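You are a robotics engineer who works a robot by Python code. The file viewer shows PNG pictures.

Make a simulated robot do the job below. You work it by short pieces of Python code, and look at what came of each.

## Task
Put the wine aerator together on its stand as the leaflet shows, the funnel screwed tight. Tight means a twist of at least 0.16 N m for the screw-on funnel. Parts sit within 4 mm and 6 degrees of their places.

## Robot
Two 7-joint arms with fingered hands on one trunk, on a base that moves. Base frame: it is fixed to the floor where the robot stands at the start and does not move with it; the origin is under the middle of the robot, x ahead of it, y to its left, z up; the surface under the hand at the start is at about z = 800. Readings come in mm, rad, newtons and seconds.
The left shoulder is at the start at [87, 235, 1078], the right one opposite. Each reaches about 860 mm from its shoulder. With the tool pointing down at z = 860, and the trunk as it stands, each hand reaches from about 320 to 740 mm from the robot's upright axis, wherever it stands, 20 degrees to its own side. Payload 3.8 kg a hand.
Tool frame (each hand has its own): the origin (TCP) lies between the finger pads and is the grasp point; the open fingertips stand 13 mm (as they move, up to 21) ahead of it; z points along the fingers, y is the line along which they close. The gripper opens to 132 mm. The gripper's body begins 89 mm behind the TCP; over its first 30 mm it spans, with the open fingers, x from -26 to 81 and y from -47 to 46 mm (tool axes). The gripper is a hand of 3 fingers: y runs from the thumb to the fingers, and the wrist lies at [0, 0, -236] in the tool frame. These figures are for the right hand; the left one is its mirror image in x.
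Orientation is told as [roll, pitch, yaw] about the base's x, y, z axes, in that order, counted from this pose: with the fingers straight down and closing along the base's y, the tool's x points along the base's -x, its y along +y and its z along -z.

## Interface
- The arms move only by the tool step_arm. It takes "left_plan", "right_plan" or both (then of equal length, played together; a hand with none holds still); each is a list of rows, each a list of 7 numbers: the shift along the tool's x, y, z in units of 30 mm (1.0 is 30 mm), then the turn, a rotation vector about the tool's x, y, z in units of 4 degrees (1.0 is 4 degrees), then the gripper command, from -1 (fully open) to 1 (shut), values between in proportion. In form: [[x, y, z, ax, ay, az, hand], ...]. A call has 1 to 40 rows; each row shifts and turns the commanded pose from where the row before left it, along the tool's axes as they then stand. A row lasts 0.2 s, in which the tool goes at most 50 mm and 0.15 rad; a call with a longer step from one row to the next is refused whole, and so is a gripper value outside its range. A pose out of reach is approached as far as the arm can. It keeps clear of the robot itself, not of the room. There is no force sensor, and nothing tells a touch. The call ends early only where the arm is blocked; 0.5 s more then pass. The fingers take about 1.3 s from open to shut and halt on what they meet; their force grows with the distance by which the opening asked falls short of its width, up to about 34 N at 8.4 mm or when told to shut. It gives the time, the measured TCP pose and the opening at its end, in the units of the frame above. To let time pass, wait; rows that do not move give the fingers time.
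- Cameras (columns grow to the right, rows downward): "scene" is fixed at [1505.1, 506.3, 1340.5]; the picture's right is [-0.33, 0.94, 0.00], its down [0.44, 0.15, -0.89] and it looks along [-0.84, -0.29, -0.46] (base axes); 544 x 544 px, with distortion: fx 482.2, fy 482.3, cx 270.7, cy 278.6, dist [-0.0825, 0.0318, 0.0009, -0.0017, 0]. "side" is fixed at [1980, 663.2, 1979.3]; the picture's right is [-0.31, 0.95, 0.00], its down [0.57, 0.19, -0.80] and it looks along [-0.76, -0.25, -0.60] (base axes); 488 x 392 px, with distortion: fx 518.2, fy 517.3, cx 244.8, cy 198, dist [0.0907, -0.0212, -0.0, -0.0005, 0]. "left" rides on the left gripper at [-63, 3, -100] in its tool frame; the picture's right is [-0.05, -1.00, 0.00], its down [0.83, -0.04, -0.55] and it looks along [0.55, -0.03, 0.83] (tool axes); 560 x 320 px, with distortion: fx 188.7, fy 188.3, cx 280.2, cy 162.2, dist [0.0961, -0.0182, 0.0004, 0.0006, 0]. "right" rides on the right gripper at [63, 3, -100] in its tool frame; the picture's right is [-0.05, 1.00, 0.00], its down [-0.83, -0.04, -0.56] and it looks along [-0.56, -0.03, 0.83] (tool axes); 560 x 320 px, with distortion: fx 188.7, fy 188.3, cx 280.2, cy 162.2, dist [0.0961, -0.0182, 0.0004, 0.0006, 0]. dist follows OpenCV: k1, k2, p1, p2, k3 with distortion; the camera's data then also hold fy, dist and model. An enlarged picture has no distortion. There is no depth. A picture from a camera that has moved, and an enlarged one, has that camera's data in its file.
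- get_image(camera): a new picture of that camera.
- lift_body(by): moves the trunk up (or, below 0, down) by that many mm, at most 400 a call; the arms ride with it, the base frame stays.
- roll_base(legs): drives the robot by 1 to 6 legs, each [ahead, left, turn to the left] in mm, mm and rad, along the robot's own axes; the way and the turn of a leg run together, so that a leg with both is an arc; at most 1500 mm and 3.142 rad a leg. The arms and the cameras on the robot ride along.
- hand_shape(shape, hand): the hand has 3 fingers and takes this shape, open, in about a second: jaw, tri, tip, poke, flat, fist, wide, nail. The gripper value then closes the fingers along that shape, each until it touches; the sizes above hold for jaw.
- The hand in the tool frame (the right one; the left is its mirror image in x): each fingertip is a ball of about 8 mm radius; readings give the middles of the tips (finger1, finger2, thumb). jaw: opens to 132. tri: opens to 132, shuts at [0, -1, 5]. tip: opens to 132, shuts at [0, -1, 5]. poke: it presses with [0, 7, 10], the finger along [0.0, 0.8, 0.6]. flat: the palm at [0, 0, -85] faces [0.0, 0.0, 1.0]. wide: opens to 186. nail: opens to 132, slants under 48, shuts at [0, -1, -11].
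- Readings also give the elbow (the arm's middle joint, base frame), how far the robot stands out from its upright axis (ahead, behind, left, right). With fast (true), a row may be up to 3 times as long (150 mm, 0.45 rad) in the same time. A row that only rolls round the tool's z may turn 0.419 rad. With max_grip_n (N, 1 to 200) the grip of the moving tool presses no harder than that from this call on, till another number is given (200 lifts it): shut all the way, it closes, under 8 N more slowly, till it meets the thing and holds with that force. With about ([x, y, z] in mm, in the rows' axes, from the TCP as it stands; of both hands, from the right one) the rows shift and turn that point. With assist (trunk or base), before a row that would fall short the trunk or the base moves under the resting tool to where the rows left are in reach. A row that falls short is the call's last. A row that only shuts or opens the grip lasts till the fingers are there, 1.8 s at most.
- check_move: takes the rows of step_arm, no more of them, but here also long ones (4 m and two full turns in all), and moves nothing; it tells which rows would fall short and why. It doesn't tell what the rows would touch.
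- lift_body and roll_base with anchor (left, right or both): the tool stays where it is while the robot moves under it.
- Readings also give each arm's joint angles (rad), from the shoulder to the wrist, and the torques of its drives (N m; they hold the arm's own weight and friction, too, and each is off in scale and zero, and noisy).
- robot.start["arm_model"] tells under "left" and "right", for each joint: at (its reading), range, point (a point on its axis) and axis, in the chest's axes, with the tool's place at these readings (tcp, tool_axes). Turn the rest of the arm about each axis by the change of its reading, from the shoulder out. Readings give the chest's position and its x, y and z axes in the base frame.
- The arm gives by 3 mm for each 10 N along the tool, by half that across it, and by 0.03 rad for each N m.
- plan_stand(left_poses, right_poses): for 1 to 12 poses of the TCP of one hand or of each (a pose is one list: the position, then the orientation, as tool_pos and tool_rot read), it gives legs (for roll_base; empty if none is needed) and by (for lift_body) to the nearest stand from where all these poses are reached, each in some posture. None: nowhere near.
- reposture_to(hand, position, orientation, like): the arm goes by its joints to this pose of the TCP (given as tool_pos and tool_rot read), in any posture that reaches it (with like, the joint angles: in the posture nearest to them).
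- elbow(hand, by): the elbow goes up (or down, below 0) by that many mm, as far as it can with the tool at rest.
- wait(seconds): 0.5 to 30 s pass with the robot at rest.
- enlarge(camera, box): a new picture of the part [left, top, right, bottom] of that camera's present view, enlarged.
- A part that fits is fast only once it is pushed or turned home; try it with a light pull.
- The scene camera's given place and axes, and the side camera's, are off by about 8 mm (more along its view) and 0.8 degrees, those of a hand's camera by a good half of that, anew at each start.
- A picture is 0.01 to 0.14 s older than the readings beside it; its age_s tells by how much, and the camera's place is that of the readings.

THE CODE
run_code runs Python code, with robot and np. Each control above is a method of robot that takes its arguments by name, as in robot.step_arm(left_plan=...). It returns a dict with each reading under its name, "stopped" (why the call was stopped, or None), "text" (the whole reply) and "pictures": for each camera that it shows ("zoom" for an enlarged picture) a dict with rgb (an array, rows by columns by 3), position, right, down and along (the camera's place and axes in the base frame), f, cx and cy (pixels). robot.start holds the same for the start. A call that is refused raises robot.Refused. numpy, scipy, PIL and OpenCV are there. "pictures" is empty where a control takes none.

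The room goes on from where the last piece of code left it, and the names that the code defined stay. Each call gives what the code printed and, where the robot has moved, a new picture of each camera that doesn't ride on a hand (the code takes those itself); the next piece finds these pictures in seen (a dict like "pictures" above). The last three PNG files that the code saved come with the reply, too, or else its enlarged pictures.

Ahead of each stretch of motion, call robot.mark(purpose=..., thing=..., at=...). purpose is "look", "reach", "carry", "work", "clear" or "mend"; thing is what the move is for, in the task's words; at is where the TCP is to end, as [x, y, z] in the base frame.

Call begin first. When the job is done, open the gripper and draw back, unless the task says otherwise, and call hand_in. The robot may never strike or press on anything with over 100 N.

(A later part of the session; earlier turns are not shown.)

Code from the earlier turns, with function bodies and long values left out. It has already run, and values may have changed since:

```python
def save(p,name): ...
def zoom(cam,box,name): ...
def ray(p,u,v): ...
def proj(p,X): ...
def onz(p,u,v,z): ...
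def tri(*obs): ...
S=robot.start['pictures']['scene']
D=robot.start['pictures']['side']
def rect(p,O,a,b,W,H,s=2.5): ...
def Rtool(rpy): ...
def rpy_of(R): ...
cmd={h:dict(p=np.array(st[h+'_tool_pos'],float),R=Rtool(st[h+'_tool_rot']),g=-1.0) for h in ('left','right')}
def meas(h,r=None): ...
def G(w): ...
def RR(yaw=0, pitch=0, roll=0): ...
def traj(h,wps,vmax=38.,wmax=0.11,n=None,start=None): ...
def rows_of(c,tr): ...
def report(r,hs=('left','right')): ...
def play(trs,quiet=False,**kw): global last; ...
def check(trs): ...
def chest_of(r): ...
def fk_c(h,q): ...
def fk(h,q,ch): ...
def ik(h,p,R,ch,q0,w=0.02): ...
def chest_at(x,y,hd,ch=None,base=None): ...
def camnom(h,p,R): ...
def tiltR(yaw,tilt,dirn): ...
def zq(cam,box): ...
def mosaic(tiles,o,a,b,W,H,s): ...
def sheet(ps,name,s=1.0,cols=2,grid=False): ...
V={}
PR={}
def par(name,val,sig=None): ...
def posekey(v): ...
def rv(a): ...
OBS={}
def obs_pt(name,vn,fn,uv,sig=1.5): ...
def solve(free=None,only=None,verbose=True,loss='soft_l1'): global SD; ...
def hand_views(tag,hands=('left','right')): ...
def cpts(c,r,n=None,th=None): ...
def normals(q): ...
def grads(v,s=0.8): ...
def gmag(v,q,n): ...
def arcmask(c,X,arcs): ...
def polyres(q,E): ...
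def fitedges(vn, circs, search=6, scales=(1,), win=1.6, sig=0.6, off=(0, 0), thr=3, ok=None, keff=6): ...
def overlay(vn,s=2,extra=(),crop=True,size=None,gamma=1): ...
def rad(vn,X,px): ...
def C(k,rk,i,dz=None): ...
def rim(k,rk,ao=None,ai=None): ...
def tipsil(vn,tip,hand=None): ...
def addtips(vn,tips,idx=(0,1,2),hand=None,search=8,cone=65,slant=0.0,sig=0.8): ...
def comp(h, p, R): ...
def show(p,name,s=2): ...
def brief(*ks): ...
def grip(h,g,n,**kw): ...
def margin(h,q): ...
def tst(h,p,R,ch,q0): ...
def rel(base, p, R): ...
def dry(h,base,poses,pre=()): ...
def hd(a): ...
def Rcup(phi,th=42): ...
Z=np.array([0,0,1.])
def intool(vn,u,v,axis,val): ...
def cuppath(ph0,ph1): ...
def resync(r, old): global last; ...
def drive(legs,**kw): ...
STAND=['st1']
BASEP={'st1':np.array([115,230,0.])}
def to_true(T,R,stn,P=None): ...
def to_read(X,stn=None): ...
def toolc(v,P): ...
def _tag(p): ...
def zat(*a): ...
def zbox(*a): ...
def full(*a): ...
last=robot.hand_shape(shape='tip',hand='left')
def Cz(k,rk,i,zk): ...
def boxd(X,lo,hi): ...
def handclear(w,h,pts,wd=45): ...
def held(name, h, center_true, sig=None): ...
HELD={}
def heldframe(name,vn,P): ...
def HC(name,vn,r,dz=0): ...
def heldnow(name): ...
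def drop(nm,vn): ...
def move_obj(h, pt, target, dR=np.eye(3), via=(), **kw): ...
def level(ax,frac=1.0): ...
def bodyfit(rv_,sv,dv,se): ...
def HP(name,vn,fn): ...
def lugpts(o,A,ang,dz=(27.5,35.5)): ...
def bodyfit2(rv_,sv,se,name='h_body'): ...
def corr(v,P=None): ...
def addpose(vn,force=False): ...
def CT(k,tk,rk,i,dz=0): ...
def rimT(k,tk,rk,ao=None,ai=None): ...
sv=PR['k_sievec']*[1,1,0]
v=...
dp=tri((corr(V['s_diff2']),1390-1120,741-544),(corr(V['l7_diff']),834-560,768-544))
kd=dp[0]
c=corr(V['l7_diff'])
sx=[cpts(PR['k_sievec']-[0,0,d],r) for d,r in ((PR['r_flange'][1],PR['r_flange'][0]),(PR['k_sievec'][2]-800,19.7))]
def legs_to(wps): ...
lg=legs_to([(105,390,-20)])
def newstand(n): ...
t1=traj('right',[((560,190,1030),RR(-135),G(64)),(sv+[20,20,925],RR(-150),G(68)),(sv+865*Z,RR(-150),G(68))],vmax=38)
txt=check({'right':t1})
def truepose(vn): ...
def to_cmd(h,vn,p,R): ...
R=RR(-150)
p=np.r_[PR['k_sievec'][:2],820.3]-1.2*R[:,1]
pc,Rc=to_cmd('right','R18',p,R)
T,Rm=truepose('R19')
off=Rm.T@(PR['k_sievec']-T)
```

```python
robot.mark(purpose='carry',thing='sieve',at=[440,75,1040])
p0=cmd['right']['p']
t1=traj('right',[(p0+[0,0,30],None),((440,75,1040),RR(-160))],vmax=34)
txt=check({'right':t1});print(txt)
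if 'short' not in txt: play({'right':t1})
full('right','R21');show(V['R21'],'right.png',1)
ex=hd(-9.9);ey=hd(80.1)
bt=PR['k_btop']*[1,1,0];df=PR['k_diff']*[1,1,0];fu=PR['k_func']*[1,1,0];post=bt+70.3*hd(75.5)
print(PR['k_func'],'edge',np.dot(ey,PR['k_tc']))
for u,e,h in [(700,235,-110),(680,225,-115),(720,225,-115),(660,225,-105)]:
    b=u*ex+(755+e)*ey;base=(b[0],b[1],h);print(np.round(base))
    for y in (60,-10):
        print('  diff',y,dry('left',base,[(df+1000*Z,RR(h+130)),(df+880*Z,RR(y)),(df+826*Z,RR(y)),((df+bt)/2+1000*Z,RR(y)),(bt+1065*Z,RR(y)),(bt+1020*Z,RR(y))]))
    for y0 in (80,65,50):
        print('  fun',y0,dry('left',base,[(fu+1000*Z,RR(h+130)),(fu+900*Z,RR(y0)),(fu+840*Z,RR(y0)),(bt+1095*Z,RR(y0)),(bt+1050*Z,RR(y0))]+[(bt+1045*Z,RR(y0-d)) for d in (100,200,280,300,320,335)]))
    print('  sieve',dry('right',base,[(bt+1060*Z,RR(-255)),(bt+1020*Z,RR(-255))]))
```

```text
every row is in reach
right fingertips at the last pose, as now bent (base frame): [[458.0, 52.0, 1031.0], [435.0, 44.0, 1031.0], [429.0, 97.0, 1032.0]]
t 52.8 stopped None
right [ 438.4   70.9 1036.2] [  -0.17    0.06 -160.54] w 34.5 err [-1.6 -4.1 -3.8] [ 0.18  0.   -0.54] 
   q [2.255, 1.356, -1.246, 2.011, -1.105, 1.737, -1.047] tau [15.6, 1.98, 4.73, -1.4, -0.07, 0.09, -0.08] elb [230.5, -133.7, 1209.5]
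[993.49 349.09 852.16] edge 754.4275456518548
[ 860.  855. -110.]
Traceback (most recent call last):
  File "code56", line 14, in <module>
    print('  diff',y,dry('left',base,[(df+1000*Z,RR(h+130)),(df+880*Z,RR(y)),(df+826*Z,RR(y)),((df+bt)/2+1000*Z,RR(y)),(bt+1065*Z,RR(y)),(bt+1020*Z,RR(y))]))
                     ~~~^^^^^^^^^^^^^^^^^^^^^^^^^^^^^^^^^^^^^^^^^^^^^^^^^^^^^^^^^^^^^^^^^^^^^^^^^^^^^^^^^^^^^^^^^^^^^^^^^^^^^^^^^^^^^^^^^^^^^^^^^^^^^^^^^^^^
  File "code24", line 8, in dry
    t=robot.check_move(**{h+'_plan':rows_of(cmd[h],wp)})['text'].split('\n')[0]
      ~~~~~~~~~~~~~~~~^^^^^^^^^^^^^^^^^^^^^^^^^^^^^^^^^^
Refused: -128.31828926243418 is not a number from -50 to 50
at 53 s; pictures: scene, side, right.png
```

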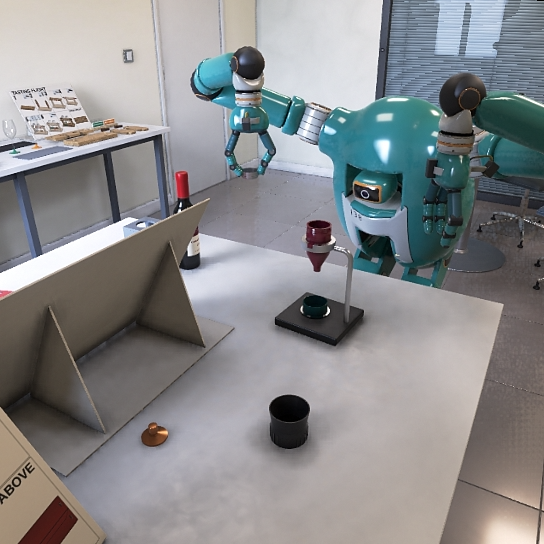

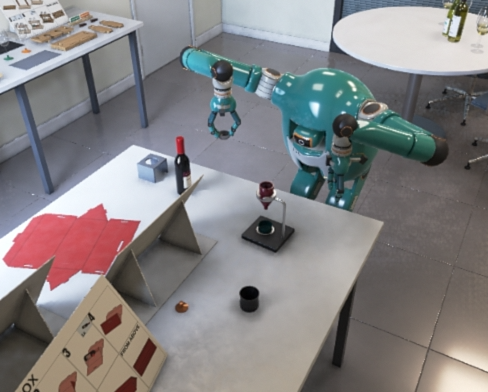

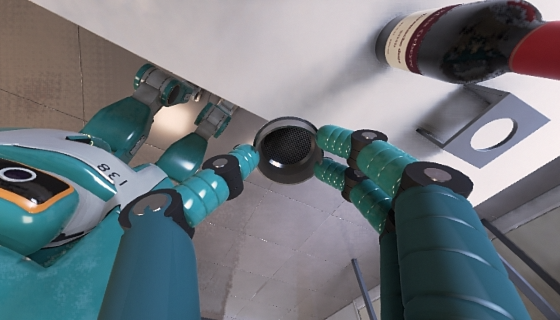

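```python
print(PR['k_diff']);par('k_diff',(1065.6,164.1,825.3),5)
obs_pt('k_diff','s_diff2','k_diff',(270,197),2);obs_pt('k_diff','l7_diff','k_diff',(274,224),2)
for k in ('k_cr6',): pass
solve(verbose=False);brief('k_diff','k_btop','k_func')
df=PR['k_diff']*[1,1,0]
for u,e,h in [(700,235,-110),(680,225,-115),(720,225,-115),(660,225,-105)]:
    b=u*ex+(755+e)*ey;base=(b[0],b[1],h);print(np.round(base))
    for y in (60,-10):
        print('  diff',y,dry('left',base,[(df+1000*Z,RR(h+130)),(df+880*Z,RR(y)),(df+826*Z,RR(y)),((df+bt)/2+1000*Z,RR(y)),(bt+1065*Z,RR(y)),(bt+1020*Z,RR(y))]))
    for y0 in (80,65,50):
        print('  fun',y0,dry('left',base,[(fu+1000*Z,RR(h+130)),(fu+900*Z,RR(y0)),(fu+840*Z,RR(y0)),(bt+1095*Z,RR(y0)),(bt+1050*Z,RR(y0))]+[(bt+1045*Z,RR(y0-d)) for d in (100,200,280,300,320,335)]))
    print('  sieve',dry('right',base,[(bt+1060*Z,RR(-255)),(bt+1020*Z,RR(-255))]))
Tt,Rt=truepose('R21');V['r21_sieve']=zat('right',corr(V['R21']),Tt-[0,0,6],38);V['s21_sieve']=zat('scene',corr(S),Tt,90)
sheet([overlay('r21_sieve',crop=False,s=1.3),overlay('s21_sieve',size=500,extra=[Tt+np.array([[0,40,0],[0,-40,0]])])],'z1.png',cols=2)
```

```text
[ 22423.82 -46861.24 -15742.08]
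k_diff [1065.78  164.13  825.06] +- [0.92 1.06 0.67]
k_btop [ 668.78  301.66 1007.94] +- [0.73 0.64 0.4 ]
k_func [993.55 349.12 852.2 ] +- [0.9  0.94 0.49]
[ 860.  855. -110.]
  diff 60 ok
  diff -10 ok
  fun 80 row 11 (row 11: joint 7 at its end (1 is at the shoulder); short by 2.0 mm and 0.14 rad; another posture of th
  fun 65 row 10, 11 (row 10: joint 7 at its end (1 is at the shoulder); short by 2.0 mm and 0.14 rad; another posture o
  fun 50 row 9, 10, 11 (row 9: joint 7 at its end (1 is at the shoulder); short by 1.0 mm and 0.052 rad; another postur
  sieve ok
[ 838.  848. -115.]
  diff 60 ok
  diff -10 ok
  fun 80 ok
  fun 65 row 11 (row 11: joint 6, 7 at its end (1 is at the shoulder); short by 1.0 mm and 0.262 rad; another posture o
  fun 50 row 10, 11 (row 10: joint 6, 7 at its end (1 is at the shoulder); short by 2.0 mm and 0.262 rad; another postu
  sieve ok
[ 878.  842. -115.]
  diff 60 ok
  diff -10 ok
  fun 80 ok
  fun 65 row 11 (row 11: joint 6, 7 at its end (1 is at the shoulder); short by 1.0 mm and 0.297 rad; another posture o
  fun 50 row 10, 11 (row 10: joint 6, 7 at its end (1 is at the shoulder); short by 2.0 mm and 0.279 rad; another postu
  sieve ok
[ 819.  852. -105.]
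  diff 60 ok
  diff -10 ok
  fun 80 row 11 (row 11: joint 7 at its end (1 is at the shoulder); short by 1.0 mm and 0.157 rad; another posture of t
  fun 65 row 10, 11 (row 10: joint 7 at its end (1 is at the shoulder); short by 2.0 mm and 0.157 rad; another posture 
  fun 50 row 9, 10, 11 (row 9: joint 6, 7 at its end (1 is at the shoulder); short by 2.0 mm and 0.07 rad; another post
  sieve ok
at 53 s; pictures: scene, side, z1.png
```

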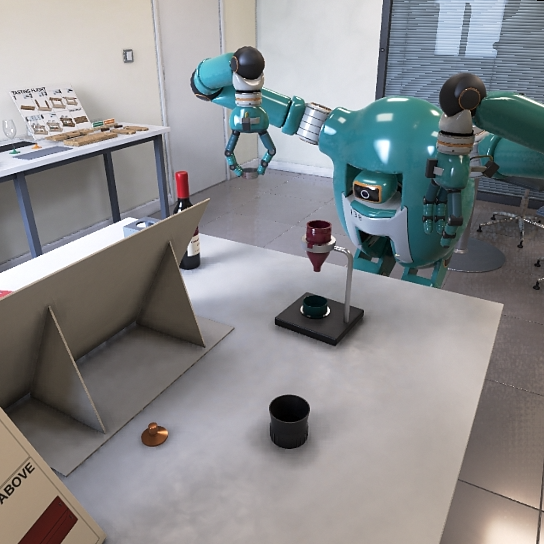

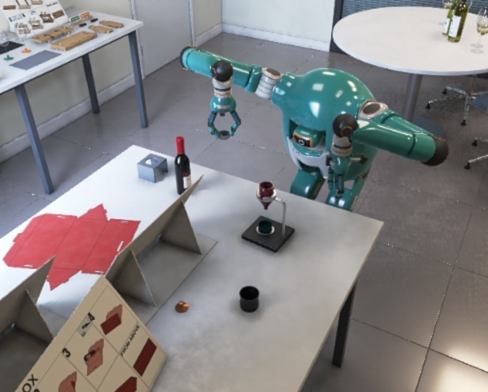

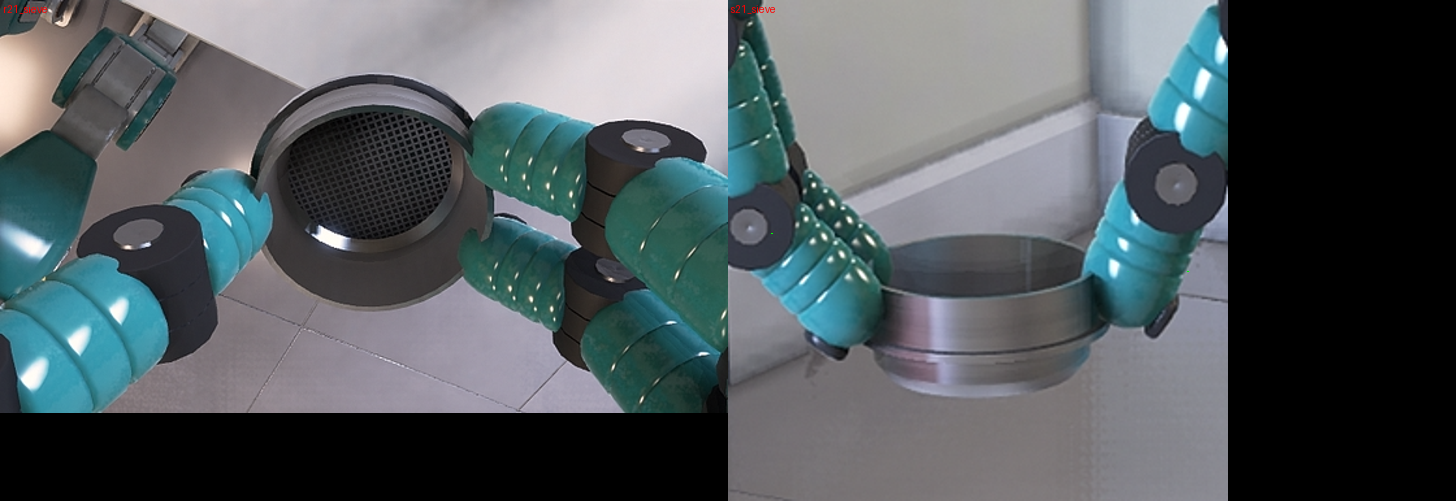

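```python
def heldv(name,h,vn,center_tool,sig=None):
    v=V[vn];T,R=toolc(dict(cam=h,tool=v['tools'][h],st=v['st']),PR)
    par(name,np.r_[center_tool,0,0],sig or [5,5,5,4,4]);HELD[name]=(h,R.T.copy())
for nm,rv_,sv_ in (('h_sv0','r20_sieve','s20_sieve'),('h_sv1','r21_sieve','s21_sieve')):
    addpose(rv_);heldv(nm,'right',rv_,[0.3,0.8,1.3])
    for se in (5,2):
        fitedges(rv_,{'hs_o':(HC(nm,rv_,('r_sieve',0)),[(-50,50),(130,230)]),'hs_i':(HC(nm,rv_,('r_sieve',1)),[(-50,50),(130,230)])},se,thr=2)
        fitedges(rv_,{'hs_f':(HC(nm,rv_,('r_flange',0),('r_flange',1)),[(-55,55)])},se,thr=2)
        fitedges(sv_,{'hs_o':(HC(nm,sv_,('r_sieve',0)),[(130,230)]),'hs_i':(HC(nm,sv_,('r_sieve',1)),[(-50,50)])},3,thr=2)
        solve(verbose=False)
    brief(nm)
print(last['right_fingertips'])
sheet([overlay(v,size=450) for v in ('r20_sieve','r21_sieve','s20_sieve','s21_sieve')],'z1.png',cols=4)
```

```text
h_sv0 [-0.11  0.72  1.79 -0.04  0.11] +- [0.31 0.32 0.49 0.32 0.24]
h_sv1 [-0.    1.23  1.54  0.71  0.95] +- [0.32 0.33 0.5  0.29 0.21]
[[12.7, 26.5, 5.0], [-11.7, 25.2, 5.8], [-0.2, -25.2, 3.7]]
at 53 s; pictures: z1.png
```

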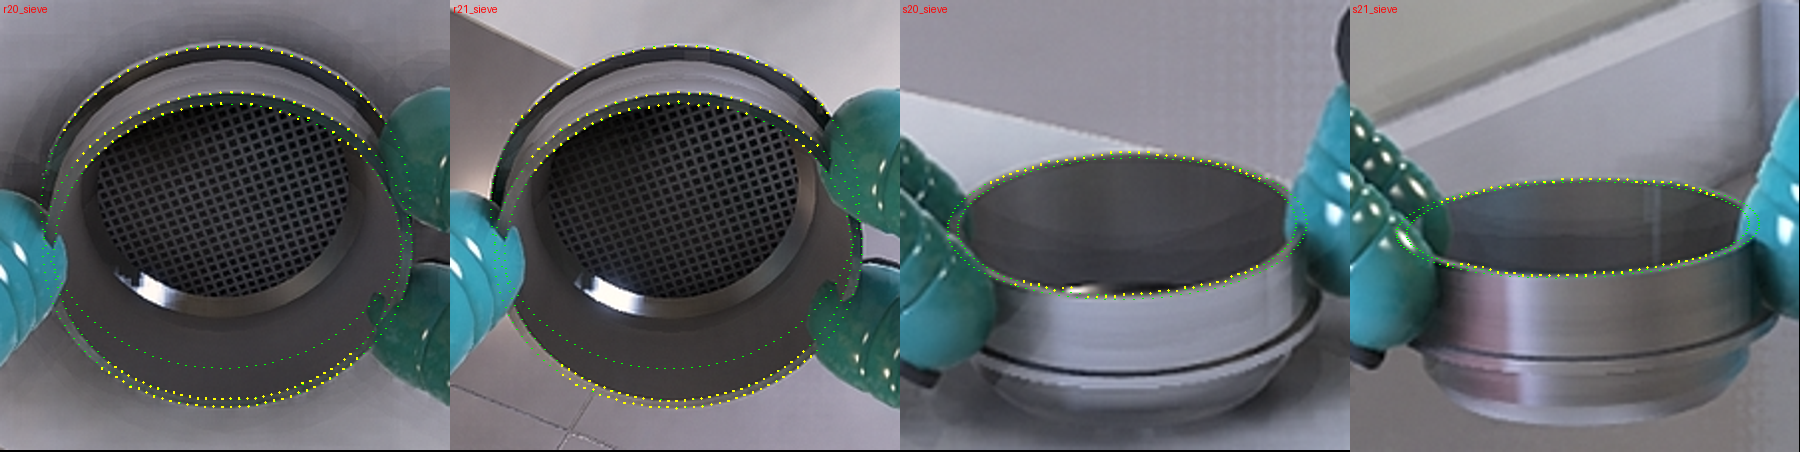

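```python
robot.mark(purpose='reach',thing='diffuser',at=[1066,164,827])
lg=legs_to([(285,955,-58),(852,852,-114)]);print(np.round(lg,2))
drive(lg);newstand('st3')
full('left','L22');full('right','R22');show(V['L22'],'left.png');show(V['R22'],'right.png')
```

```text
[[-219.9   558.29   -0.66]
 [ 148.13  581.3    -0.98]]
None [846.5, 851.5, -1.982] [515.0, 280.0, 573.0, 515.0] [830.9, 820.2, 1079.3]
t 63.4 stopped None
left [ 944.4  320.8 1009.1] [ 0.    0.17 16.73] w 45.5 err [ 0.36 -0.05 -1.3 ] [-0.14  0.08  0.  ] 
   q [1.745, 1.504, -0.791, 1.906, -1.285, 1.894, 1.597] tau [10.77, 5.23, 5.24, -1.26, -0.13, 0.26, 0.07] elb [1207.7, 422.3, 1145.8]
right [ 508.2  543.9 1036.5] [  0.     0.17 106.23] w 34.7 err [-4.    1.84 -3.8 ] [-0.01 -0.18 -0.54] 
   q [2.255, 1.356, -1.246, 2.011, -1.103, 1.738, -1.045] tau [14.92, 2.76, 4.52, -1.51, -0.04, 0.0, -0.01] elb [316.0, 765.6, 1208.3]
at 63 s; pictures: scene, side, left.png, right.png
```

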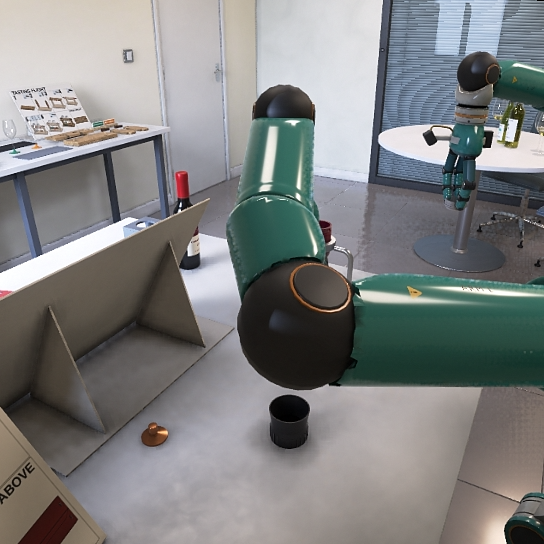

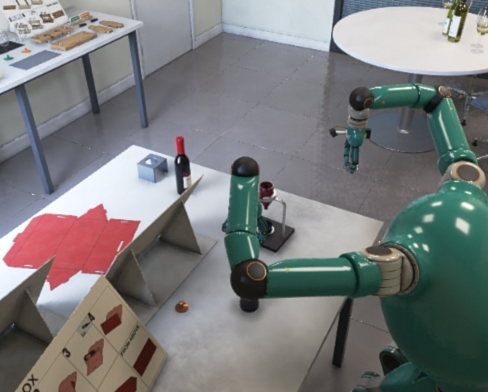

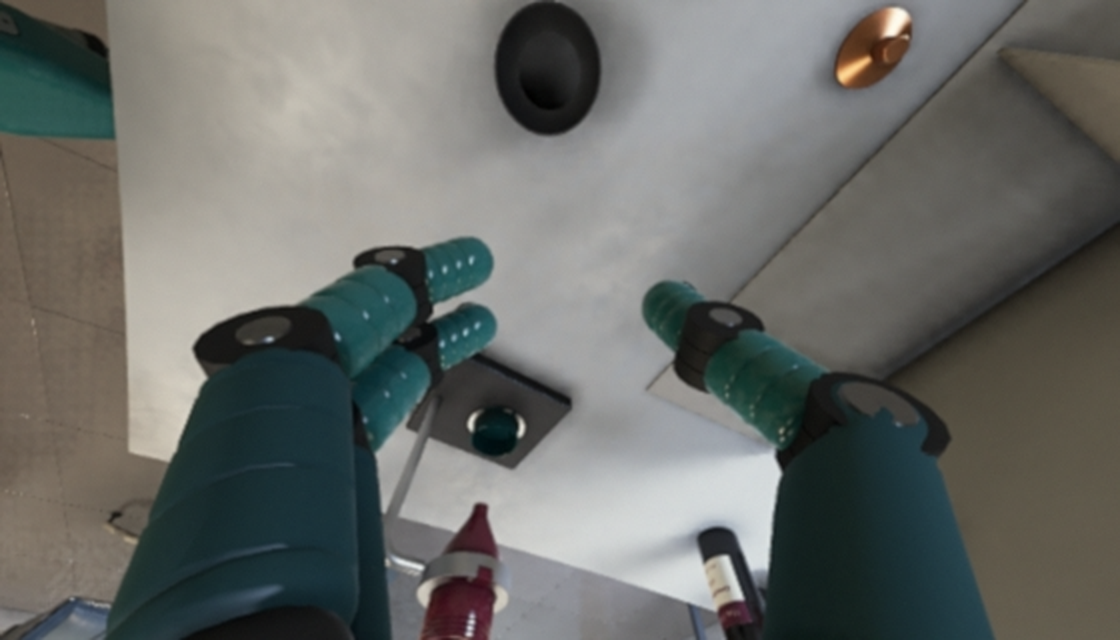

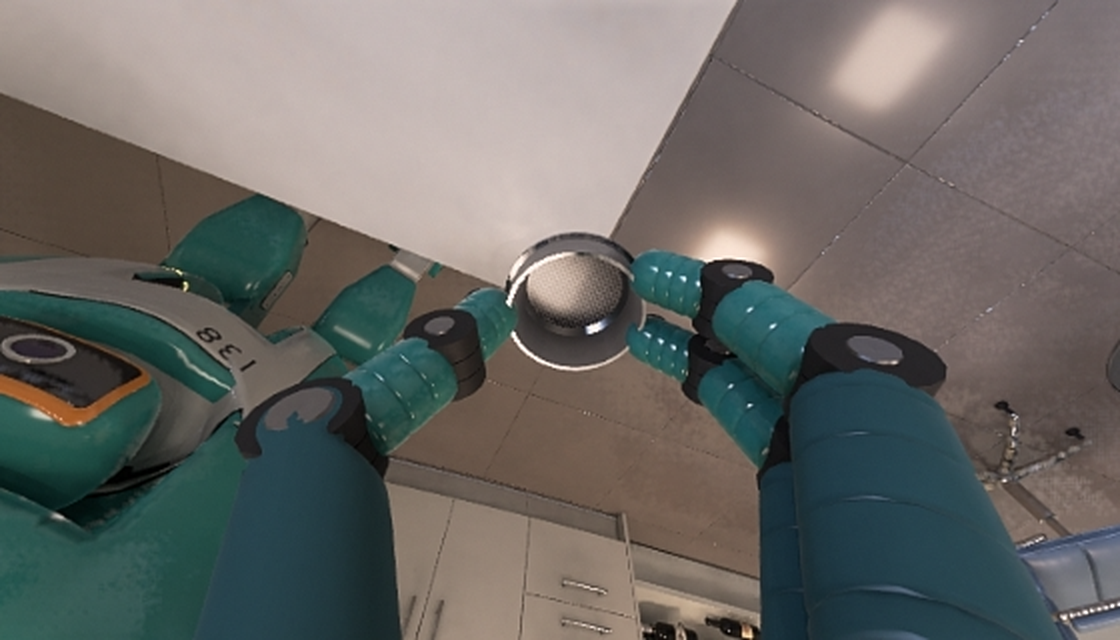

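```python
cl=corr(V['L22'])
V['l22_fun']=zat('left',cl,PR['k_func'],48);V['l22_diff']=zat('left',cl,PR['k_diff']-[0,0,15],36);V['l22_cup']=zat('left',cl,PR['k_bringc'],66)
par('r_diff',[19.1,21.5,6.3],[.5,1,.2])
def DC(): return lambda P:cpts(P['k_diff']-[0,0,P['r_diff'][1]],P['r_diff'][0])
def DB(): return lambda P:cpts(np.r_[P['k_diff'][:2],P['zt'][0]],P['r_diff'][0])
for se in (8,2):
    print(fitedges('l22_fun',{'fo':(C('k_func','r_fun',0),None)},se),fitedges('l22_diff',{'dt':(DC(),[(100,260)]),'db':(DB(),[(-70,70)])},se),fitedges('s_diff2',{'dt':(DC(),[(100,150),(210,260)]),'db':(DB(),[(-70,70)])},se,thr=1),fitedges('l22_cup',{'k_bringc_o':(C('k_bringc','r_bring',0),[(-110,110)])},se))
    solve(verbose=False)
brief('st3','k_func','k_diff','r_diff','zt',posekey(V['L22']))
cS=corr(S);cD=corr(D);c7=corr(V['L7'])
print('strut foot',tri((cS,104,431),(cl,500,24.5),(c7,268,165.5)),'strut top',tri((cS,48,305),(c7,245,247)))
print('board far top',tri((c7,272,268),(corr(V['R1']),383,212)))
print('box board',tri((cS,105,536),(c7,332,170)),tri((cD,104,275),(c7,290,263)),tri((cS,0,408),(c7,290,263)))
sheet([overlay(v,size=450,gamma=.6) for v in ('l22_fun','l22_diff','s_diff2','l22_cup')],'z1.png',cols=4)
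```

```text
(1, array([1., 4.])) (1, array([5., 7.])) (1, array([-1., -5.])) (1, array([1., 2.]))
(1, array([0., 0.])) (1, array([-1.,  1.])) (1, array([0., 0.])) (1, array([0., 0.]))
st3 [0.31 0.27 0.01] +- [0.8  0.73 0.06]
k_func [993.04 348.95 851.73] +- [0.73 0.72 0.49]
k_diff [1064.92  163.22  824.33] +- [0.69 0.75 0.69]
r_diff [19.35 21.14  6.3 ] +- [0.08 0.52 0.2 ]
zt [799.94] +- [0.48]
pose_left_944_321_1009 [-0.06 -0.24 -1.18  0.04  0.04 -0.05] +- [0.52 0.51 0.39 0.07 0.06 0.06]
strut foot (array([1086.88,   91.88,  805.93]), [1.5, 2.0, 0.6]) strut top (array([1077.69,   32.88, 1008.29]), [0.3, 0.3])
board far top (array([1158.64,   49.85, 1064.83]), [0.4, 0.4])
box board (array([1229.71,  196.81,  806.19]), [0.9, 0.9]) (array([1230.99,   51.65, 1062.42]), [1.4, 1.4]) (array([1217.72,   94.24, 1020.62]), [41.5, 41.5])
at 63 s; pictures: z1.png
```

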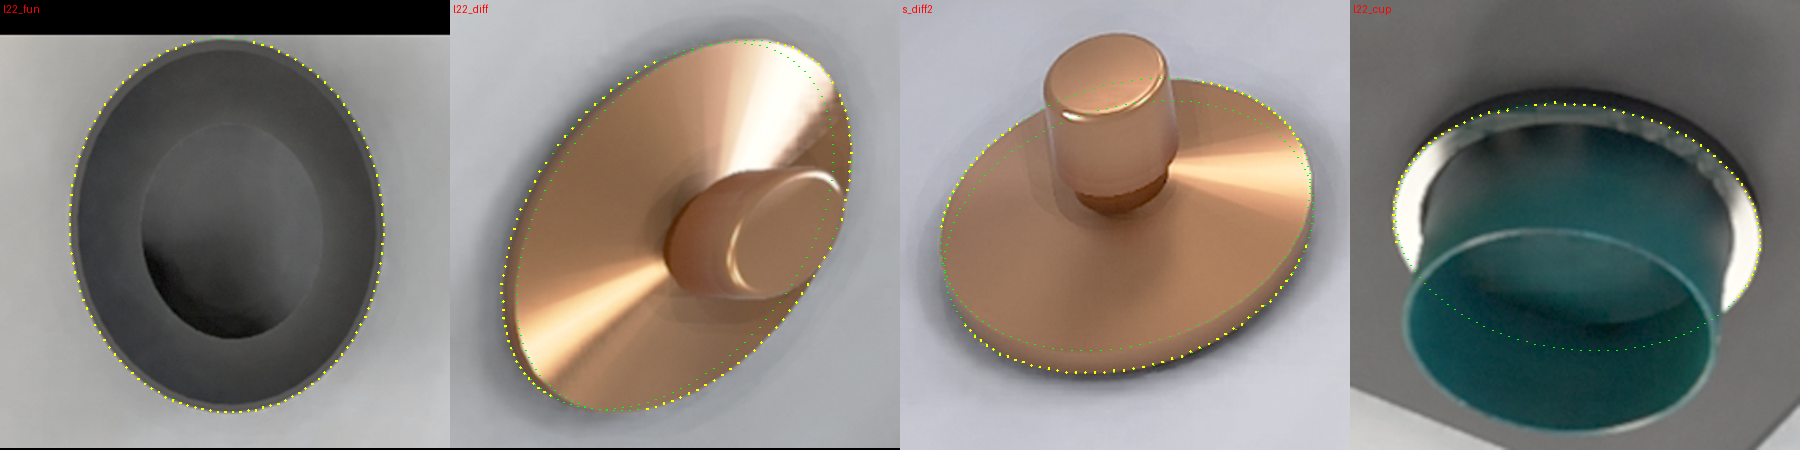

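```python
df=PR['k_diff']*[1,1,0];R=RR(72);pg=df-3.7*R[:,1]
t1=traj('left',[(pg+[-22,30,930],RR(62),G(38)),(pg+866*Z,R,G(34))],vmax=34)
txt=check({'left':t1});print(len(t1),txt)
if 'short' not in txt:
    play({'left':t1})
    full('left','L23');show(V['L23'],'left.png')
    V['l23_diff']=zat('left',corr(V['L23']),PR['k_diff']-[0,0,15],34)
    for se in (10,2):
        print(fitedges('l23_diff',{'dt':(DC(),[(100,150),(210,260)]),'db':(DB(),[(-70,70)])},se));solve(verbose=False)
    brief('k_diff','r_diff',posekey(V['L23']))
    overlay('l23_diff',size=600,extra=[cpts(PR['k_diff'],5.5),cpts(PR['k_diff']-[0,0,11.5],6.3)]).save('z1.png')
```

```text
12 every row is in reach
left fingertips at the last pose, as now bent (base frame): [[1042.0, 182.0, 859.0], [1035.0, 159.0, 858.0], [1098.0, 151.0, 860.0]]
t 66.3 stopped None
left [1067.9  160.6  865.1] [ 0.06  0.   72.02] w 35.1 err [-0.54 -1.47 -0.9 ] [0.02 0.05 0.02] 
   q [1.522, 1.494, -0.99, 1.321, -1.504, 1.581, 1.873] tau [12.18, 9.15, 5.74, -0.55, -0.17, 0.23, 0.01] elb [1213.3, 420.6, 1096.8]
(1, array([1., 4.]))
(1, array([0., 0.]))
k_diff [1064.98  162.94  824.24] +- [0.66 0.72 0.69]
r_diff [19.41 21.27  6.3 ] +- [0.07 0.53 0.2 ]
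pose_left_1068_161_865 [ 0.37  0.28 -1.47 -0.01 -0.   -0.06] +- [0.43 0.45 0.4  0.07 0.07 0.07]
at 66 s; pictures: scene, side, left.png, z1.png
```

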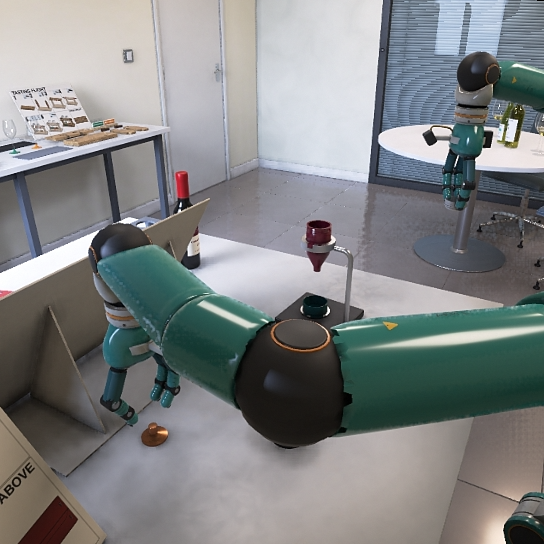

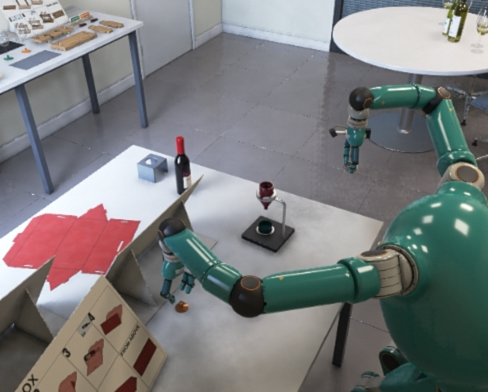

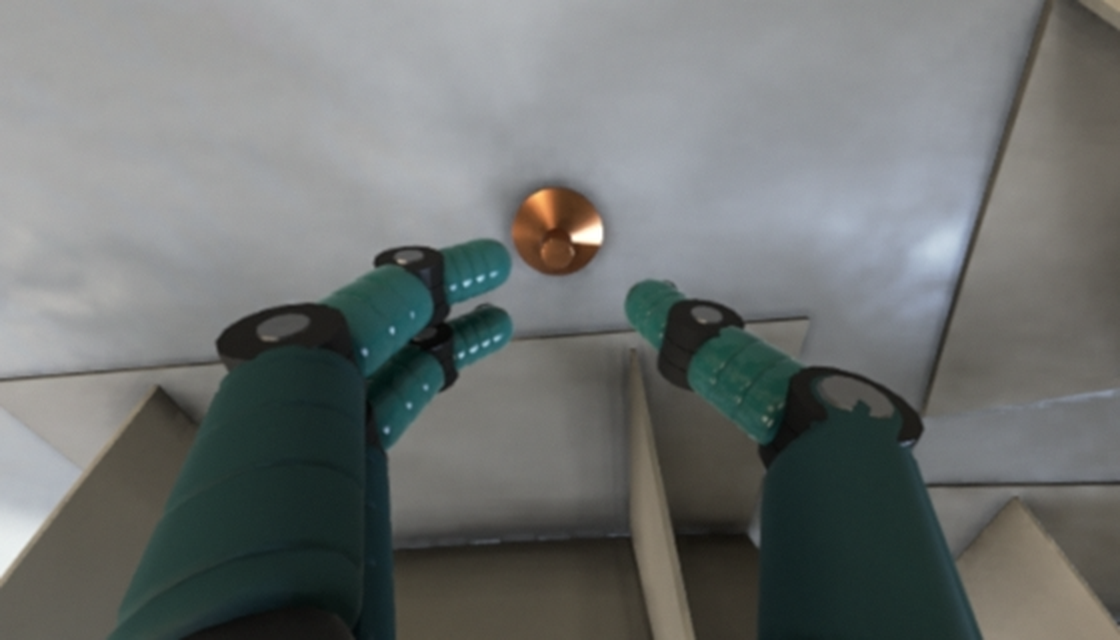

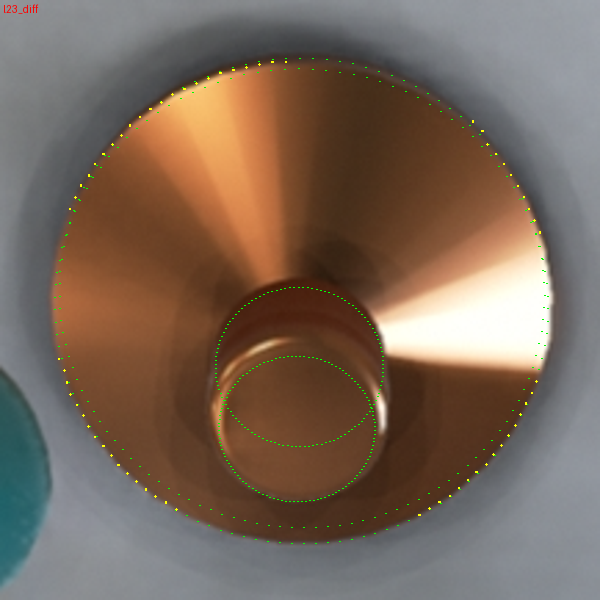

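```python
R=RR(72);p=PR['k_diff']*[1,1,0]-3.7*R[:,1]+824.4*Z
pc,Rc=to_cmd('left','L23',p,R)
play({'left':traj('left',[(pc,Rc,G(20))],vmax=15)});print(last['left_fingertips'])
full('left','L24');V['l24_diff']=zat('left',corr(V['L24']),PR['k_diff']-[0,0,12],32)
for se in (8,2):
    print(fitedges('l24_diff',{'db':(DB(),[(-55,55)]),'dt':(DC(),[(-55,55)])},se));solve(verbose=False)
T,Rm=truepose('L24');off=Rm.T@(PR['k_diff']-T);print('knob top in tool',off)
V['s24_diff']=zat('scene',corr(S),PR['k_diff'],50)
sheet([overlay('l24_diff',crop=False,s=1.5,extra=[cpts(PR['k_diff'],5.5)]),overlay('s24_diff',crop=False,s=1,extra=[cpts(PR['k_diff'],5.5)]+[cpts(T+Rm@t,8,T-S['position']) for t in last['left_fingertips']])],'z1.png')
```

```text
t 67.8 stopped None
left [1067.5  160.9  825.1] [ 0.06 -0.06 71.85] w 22.4 err [-0.72 -1.55 -1.67] [ 0.08  0.09 -0.18] 
   q [1.456, 1.47, -1.004, 1.325, -1.52, 1.499, 1.876] tau [12.01, 9.52, 5.64, -0.78, -0.12, 0.17, 0.02] elb [1215.5, 420.0, 1082.3]
[[-12.7, 16.9, 3.4], [11.9, 17.8, 4.3], [-0.3, -17.8, 4.1]]
(1, array([3., 1.]))
(1, array([0., 0.]))
knob top in tool [-0.87  2.89  0.39]
at 68 s; pictures: scene, side, z1.png
```

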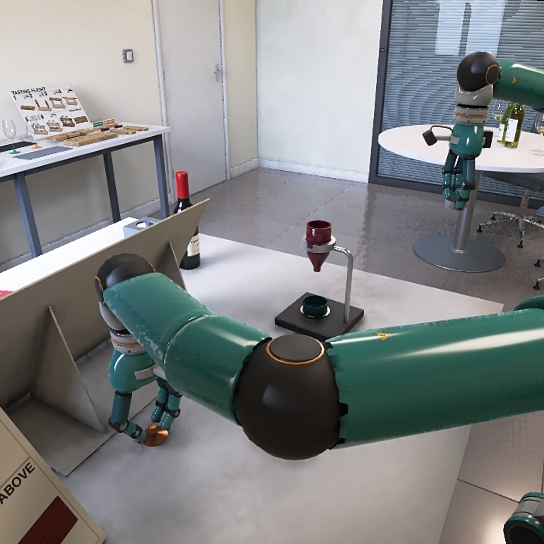

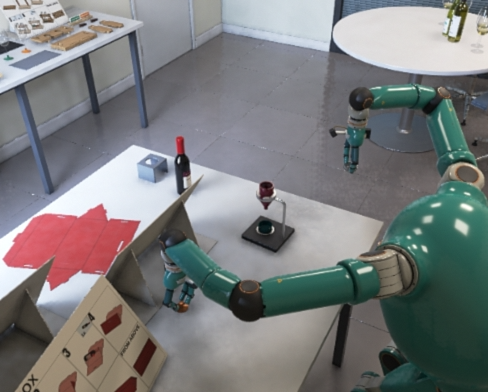

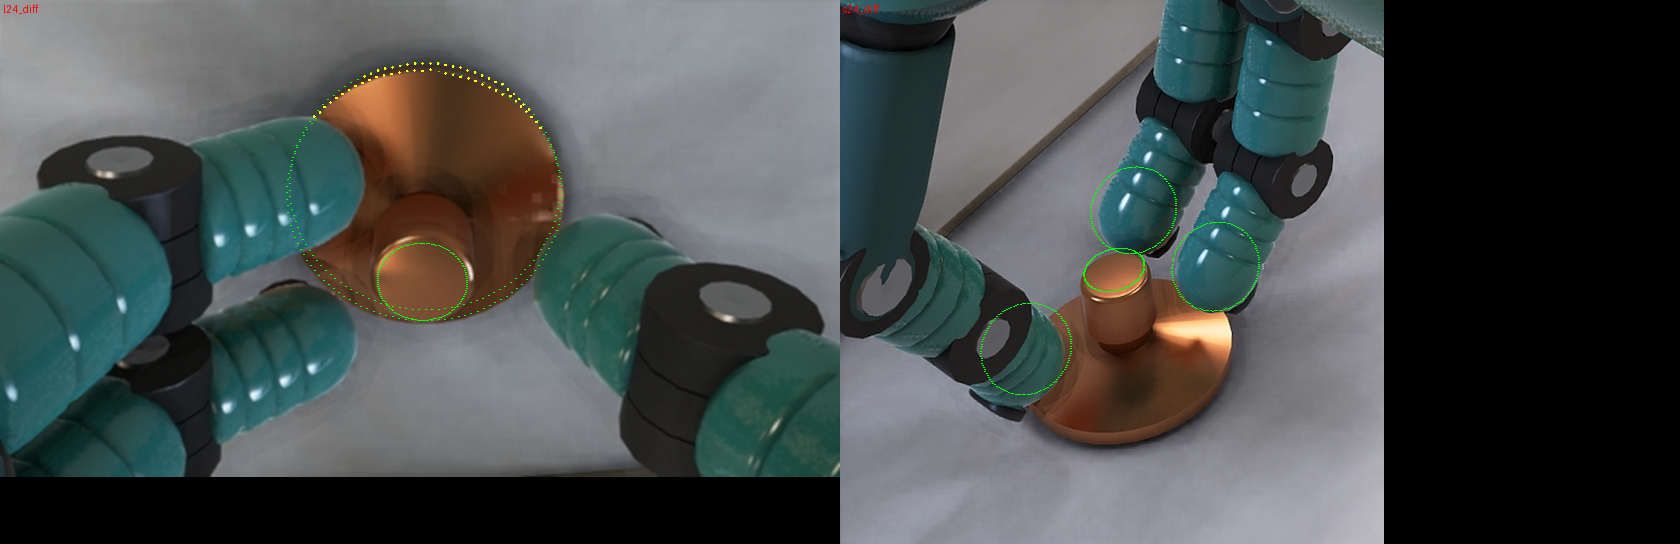

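```python
c0=cmd['left'];w=dict(p=c0['p']+c0['R']@np.array([-.7,-.6,1.0]),R=c0['R'],g=G(13))
play({'left':[w,dict(w,g=1.0)]},max_grip_n=8);print(last['left_fingertips'])
full('left','L25');V['l25_diff']=zat('left',corr(V['L25']),PR['k_diff']-[0,0,12],32)
V['s25_diff']=zat('scene',corr(S),PR['k_diff'],50)
ex_=[cpts(PR['k_diff'],5.5),DB()(PR)]
sheet([overlay('l25_diff',crop=False,s=1.5,extra=ex_),overlay('s25_diff',crop=False,s=1,extra=ex_)],'z1.png')
```

```text
t 69.4 stopped None
left [1069.2  160.4  824.3] [ 0.06  0.06 71.85] w 3.3 err [ 0.2  -2.53 -1.47] [-0.02  0.12 -0.18] 
   q [1.45, 1.473, -1.004, 1.326, -1.52, 1.496, 1.874] tau [12.01, 8.9, 5.6, -0.63, -0.08, 0.24, 0.04] elb [1218.8, 419.9, 1079.0]
[[-12.6, 8.1, 4.9], [12.4, 8.3, 3.8], [0.5, -7.7, 2.8]]
at 69 s; pictures: scene, side, z1.png
```

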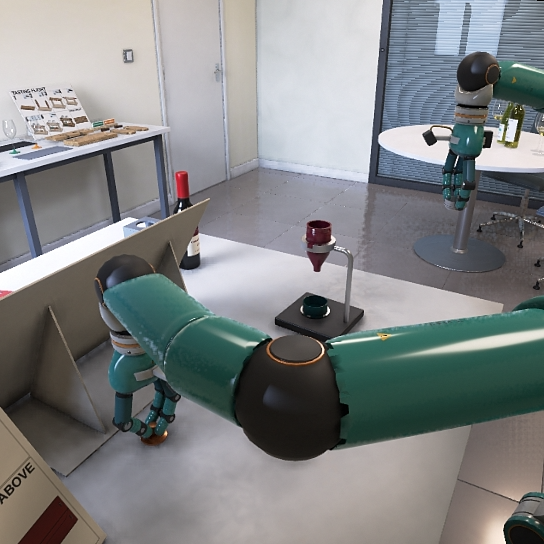

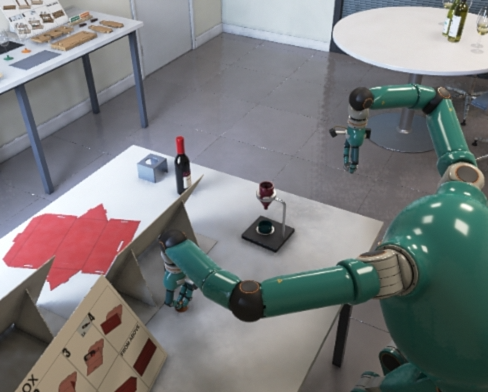

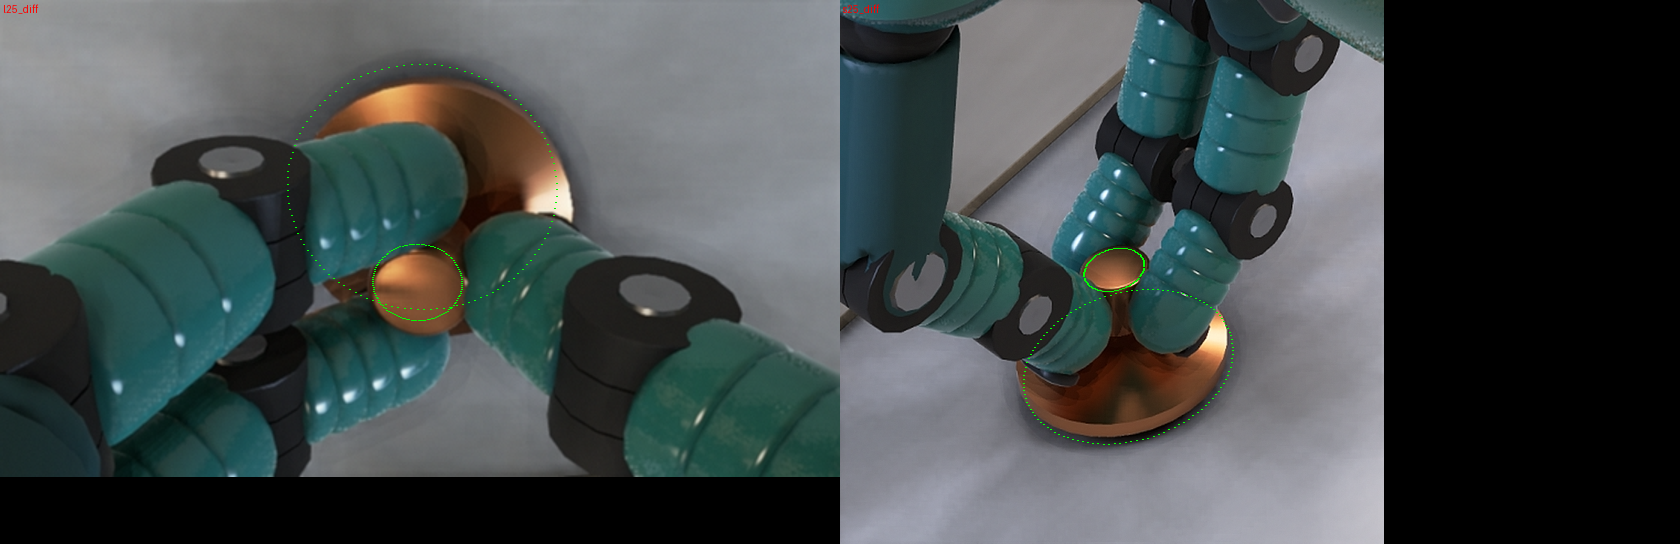

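```python
robot.mark(purpose='carry',thing='diffuser',at=[672,300,1021])
p0=cmd['left']['p'];R=RR(75);pg=bt-3*R[:,1]
t1=traj('left',[(p0+[0,0,35],None),((985,215,965),RR(73)),((770,285,1062),R),(pg+[8,-2,1062],R),(pg+1046*Z,R)],vmax=30)
txt=check({'left':t1});print(len(t1),txt)
if 'short' not in txt:
    play({'left':t1})
    full('left','L26');show(V['L26'],'left.png');addpose('L26');Tt,Rt=truepose('L26')
    V['l26_diff']=zat('left',corr(V['L26']),Tt-[0,0,30],38)
    V['s26_diff']=zat('scene',corr(S),Tt-[0,0,25],76)
    V['d26_diff']=zat('side',corr(D),Tt-[0,0,25],110)
    sheet([overlay('l26_diff',crop=False,s=1.5,gamma=.7),overlay('s26_diff',crop=False,s=1.3)],'z1.png')
```

```text
20 every row is in reach
left fingertips at the last pose, as now bent (base frame): [[667.0, 314.0, 1040.0], [661.0, 291.0, 1041.0], [680.0, 298.0, 1042.0]]
t 73.8 stopped None
left [ 671.8  300.1 1043.8] [ 0.17  0.06 74.83] w 2.0 err [ 0.16 -0.71 -2.2 ] [-0.01  0.18 -0.17] 
   q [2.377, 0.744, -1.426, 1.122, -1.22, 1.759, 2.639] tau [17.28, 3.82, 4.9, -1.46, -0.14, 0.18, 0.04] elb [947.5, 396.8, 1215.1]
at 74 s; pictures: scene, side, left.png, z1.png
```

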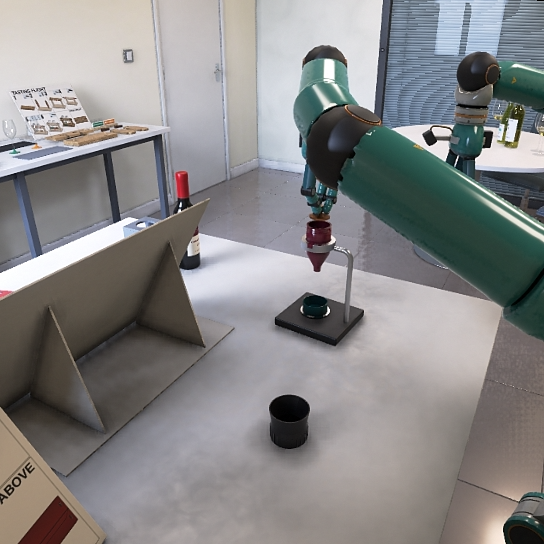

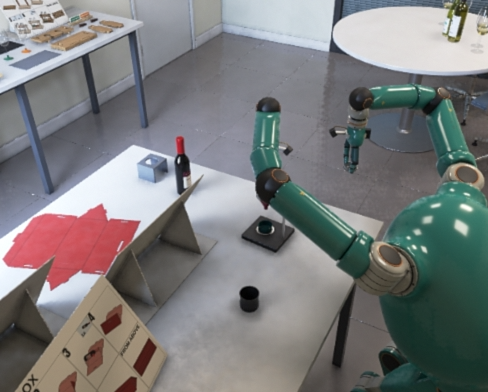

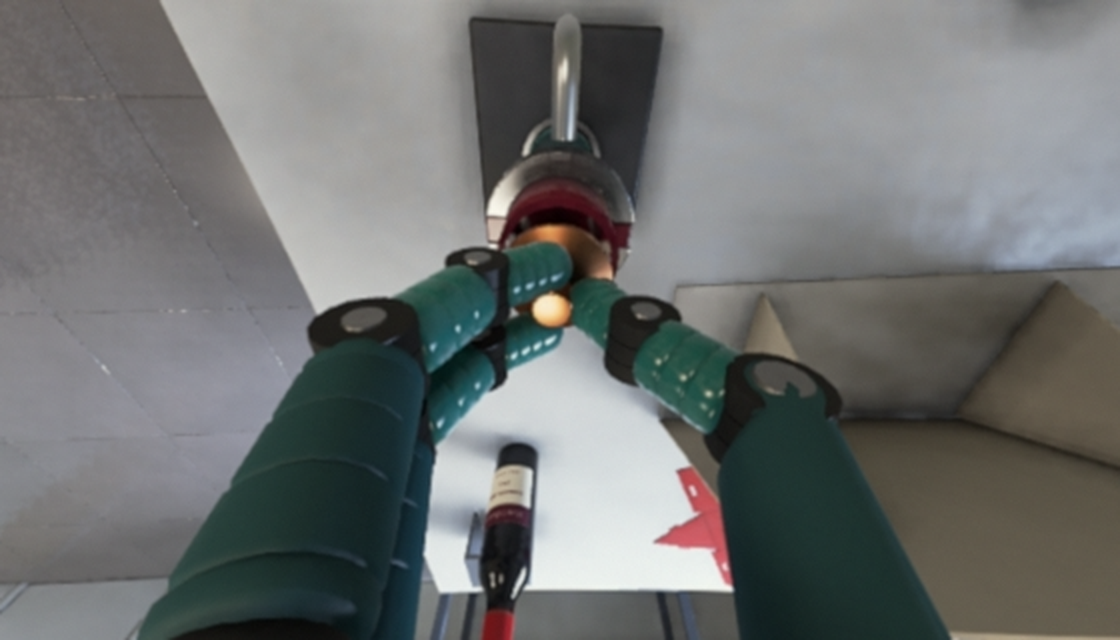

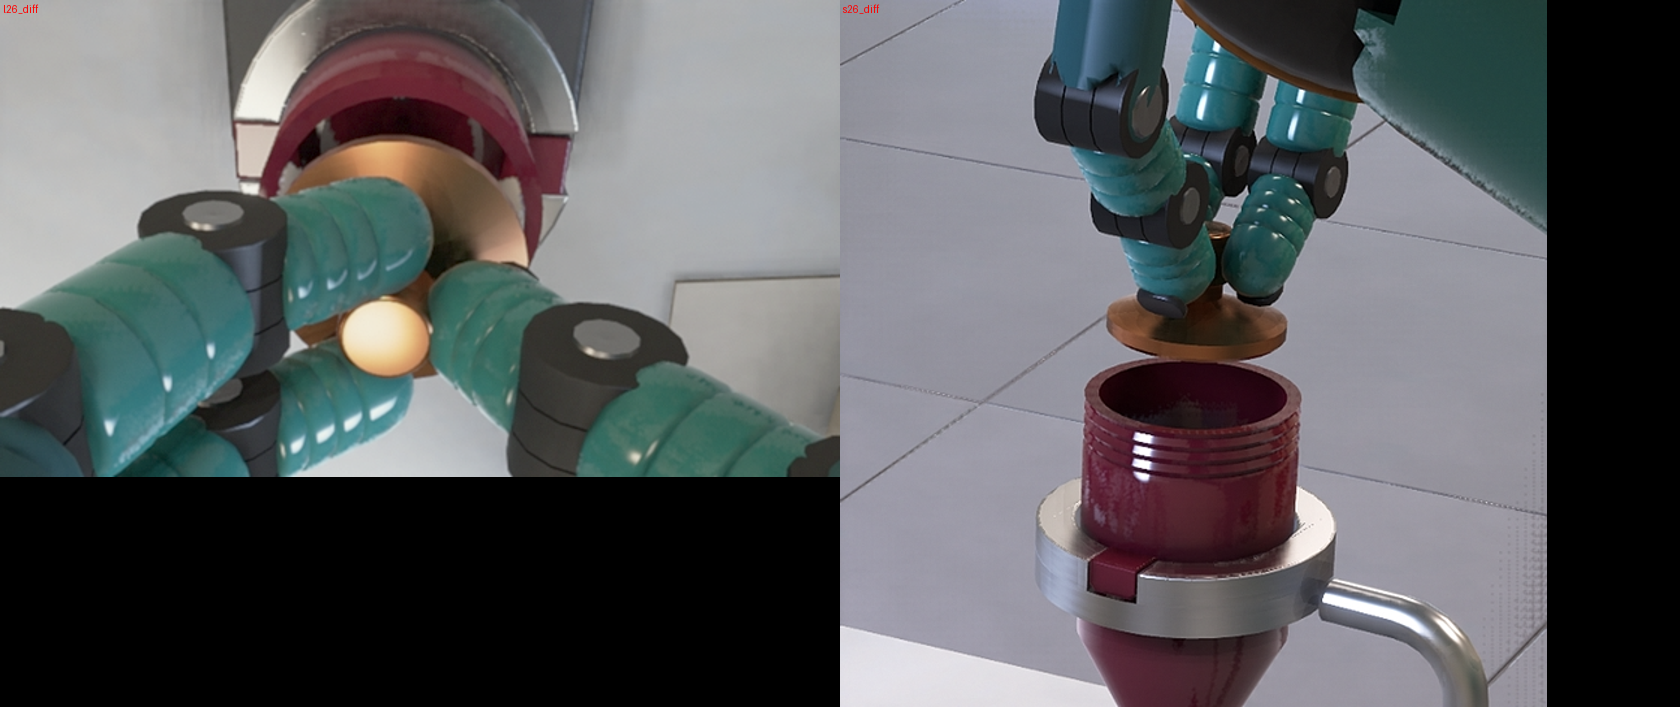

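```python
heldv('h_diff','left','l26_diff',[0,3.9,-1.5],[5,5,5,10,10]);PR['h_diff'][3:]=[0,-6]
par('dd',[21.2,24.2,1.2],[.3,.3,.3]);par('r_knob',[6.4],.15)
obs_pt('kn0','l26_diff',HP('h_diff','l26_diff',lambda P:[0,0,-.8]),(384/1.5,338/1.5),2)
obs_pt('dc0','s26_diff',HP('h_diff','s26_diff',lambda P:[0,0,-22.7]),((1197-840)/1.3,328/1.3),2)
obs_pt('dc0','l26_diff',HP('h_diff','l26_diff',lambda P:[0,0,-21.2]),(401/1.5,259/1.5),3)
solve(verbose=False);brief('h_diff')
for k in ('kn0@l26_diff','dc0@s26_diff','dc0@l26_diff'):OBS.pop(k)
def difffit(nm,lv,sv,se,inside=False):
    o=[fitedges(lv,{'hd_t':(HC(nm,lv,('r_diff',0),('dd',0)),[(-85,45)]),'hd_b':(HC(nm,lv,('r_diff',0),('dd',1)),[(-40,40)])},se,thr=2,win=1.4),
       fitedges(lv,{'hd_k':(HC(nm,lv,('r_knob',0),('dd',2)),[(100,260)])},se,thr=2),
       fitedges(sv,{'hd_b':(HC(nm,sv,('r_diff',0),('dd',1)),[(-85,85)]),'hd_t':(HC(nm,sv,('r_diff',0),('dd',0)),[(-125,125)])},se,thr=1.5,win=1.4)]
    return o
for se in (5,2,2):
    print(difffit('h_diff','l26_diff','s26_diff',se),fitedges('l26_diff',rimT('k_btop','t_btop','r_body',[(-90,70)],[(-70,60)]),se),fitedges('s26_diff',rimT('k_btop','t_btop','r_body',[(-130,130)],None),2))
    solve(verbose=False)
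brief('h_diff','dd','k_btop',posekey(V['L26']))
o,A=heldframe('h_diff','l26_diff',PR);b=o-22.7*A[:,2];print('disc',b,'axis',A[:,2]*57.3,'delta',PR['k_btop']-b)
sheet([overlay(v,size=800,gamma=.7) for v in ('l26_diff','s26_diff')],'z1.png')
```

```text
h_diff [-0.32  5.05 -2.65 -0.3  -5.54] +- [0.78 0.48 1.   2.26 2.17]
[(1, array([-4.,  4.])), (1, array([-1., -2.])), (1, array([-3., -1.]))] (1, array([-1., -1.])) (1, array([0., 0.]))
[(1, array([0., 0.])), (1, array([1., 0.])), (1, array([0., 0.]))] (1, array([0., 0.])) (1, array([0., 0.]))
[(1, array([0., 0.])), (1, array([0., 0.])), (1, array([0., 0.]))] (1, array([0., 0.])) (1, array([0., 0.]))
h_diff [ 0.13  5.   -2.4  -1.13 -2.7 ] +- [0.34 0.28 0.64 0.32 0.34]
dd [20.93 24.22  1.44] +- [0.22 0.22 0.28]
k_btop [ 668.79  301.29 1008.1 ] +- [0.56 0.5  0.43]
pose_left_672_300_1044 [ 0.07  0.35  0.45  0.03 -0.04  0.04] +- [0.39 0.42 0.51 0.07 0.07 0.07]
disc [ 668.58  301.36 1024.  ] axis [-2.7   1.12 57.23] delta [  0.21  -0.07 -15.89]
at 74 s; pictures: z1.png
```

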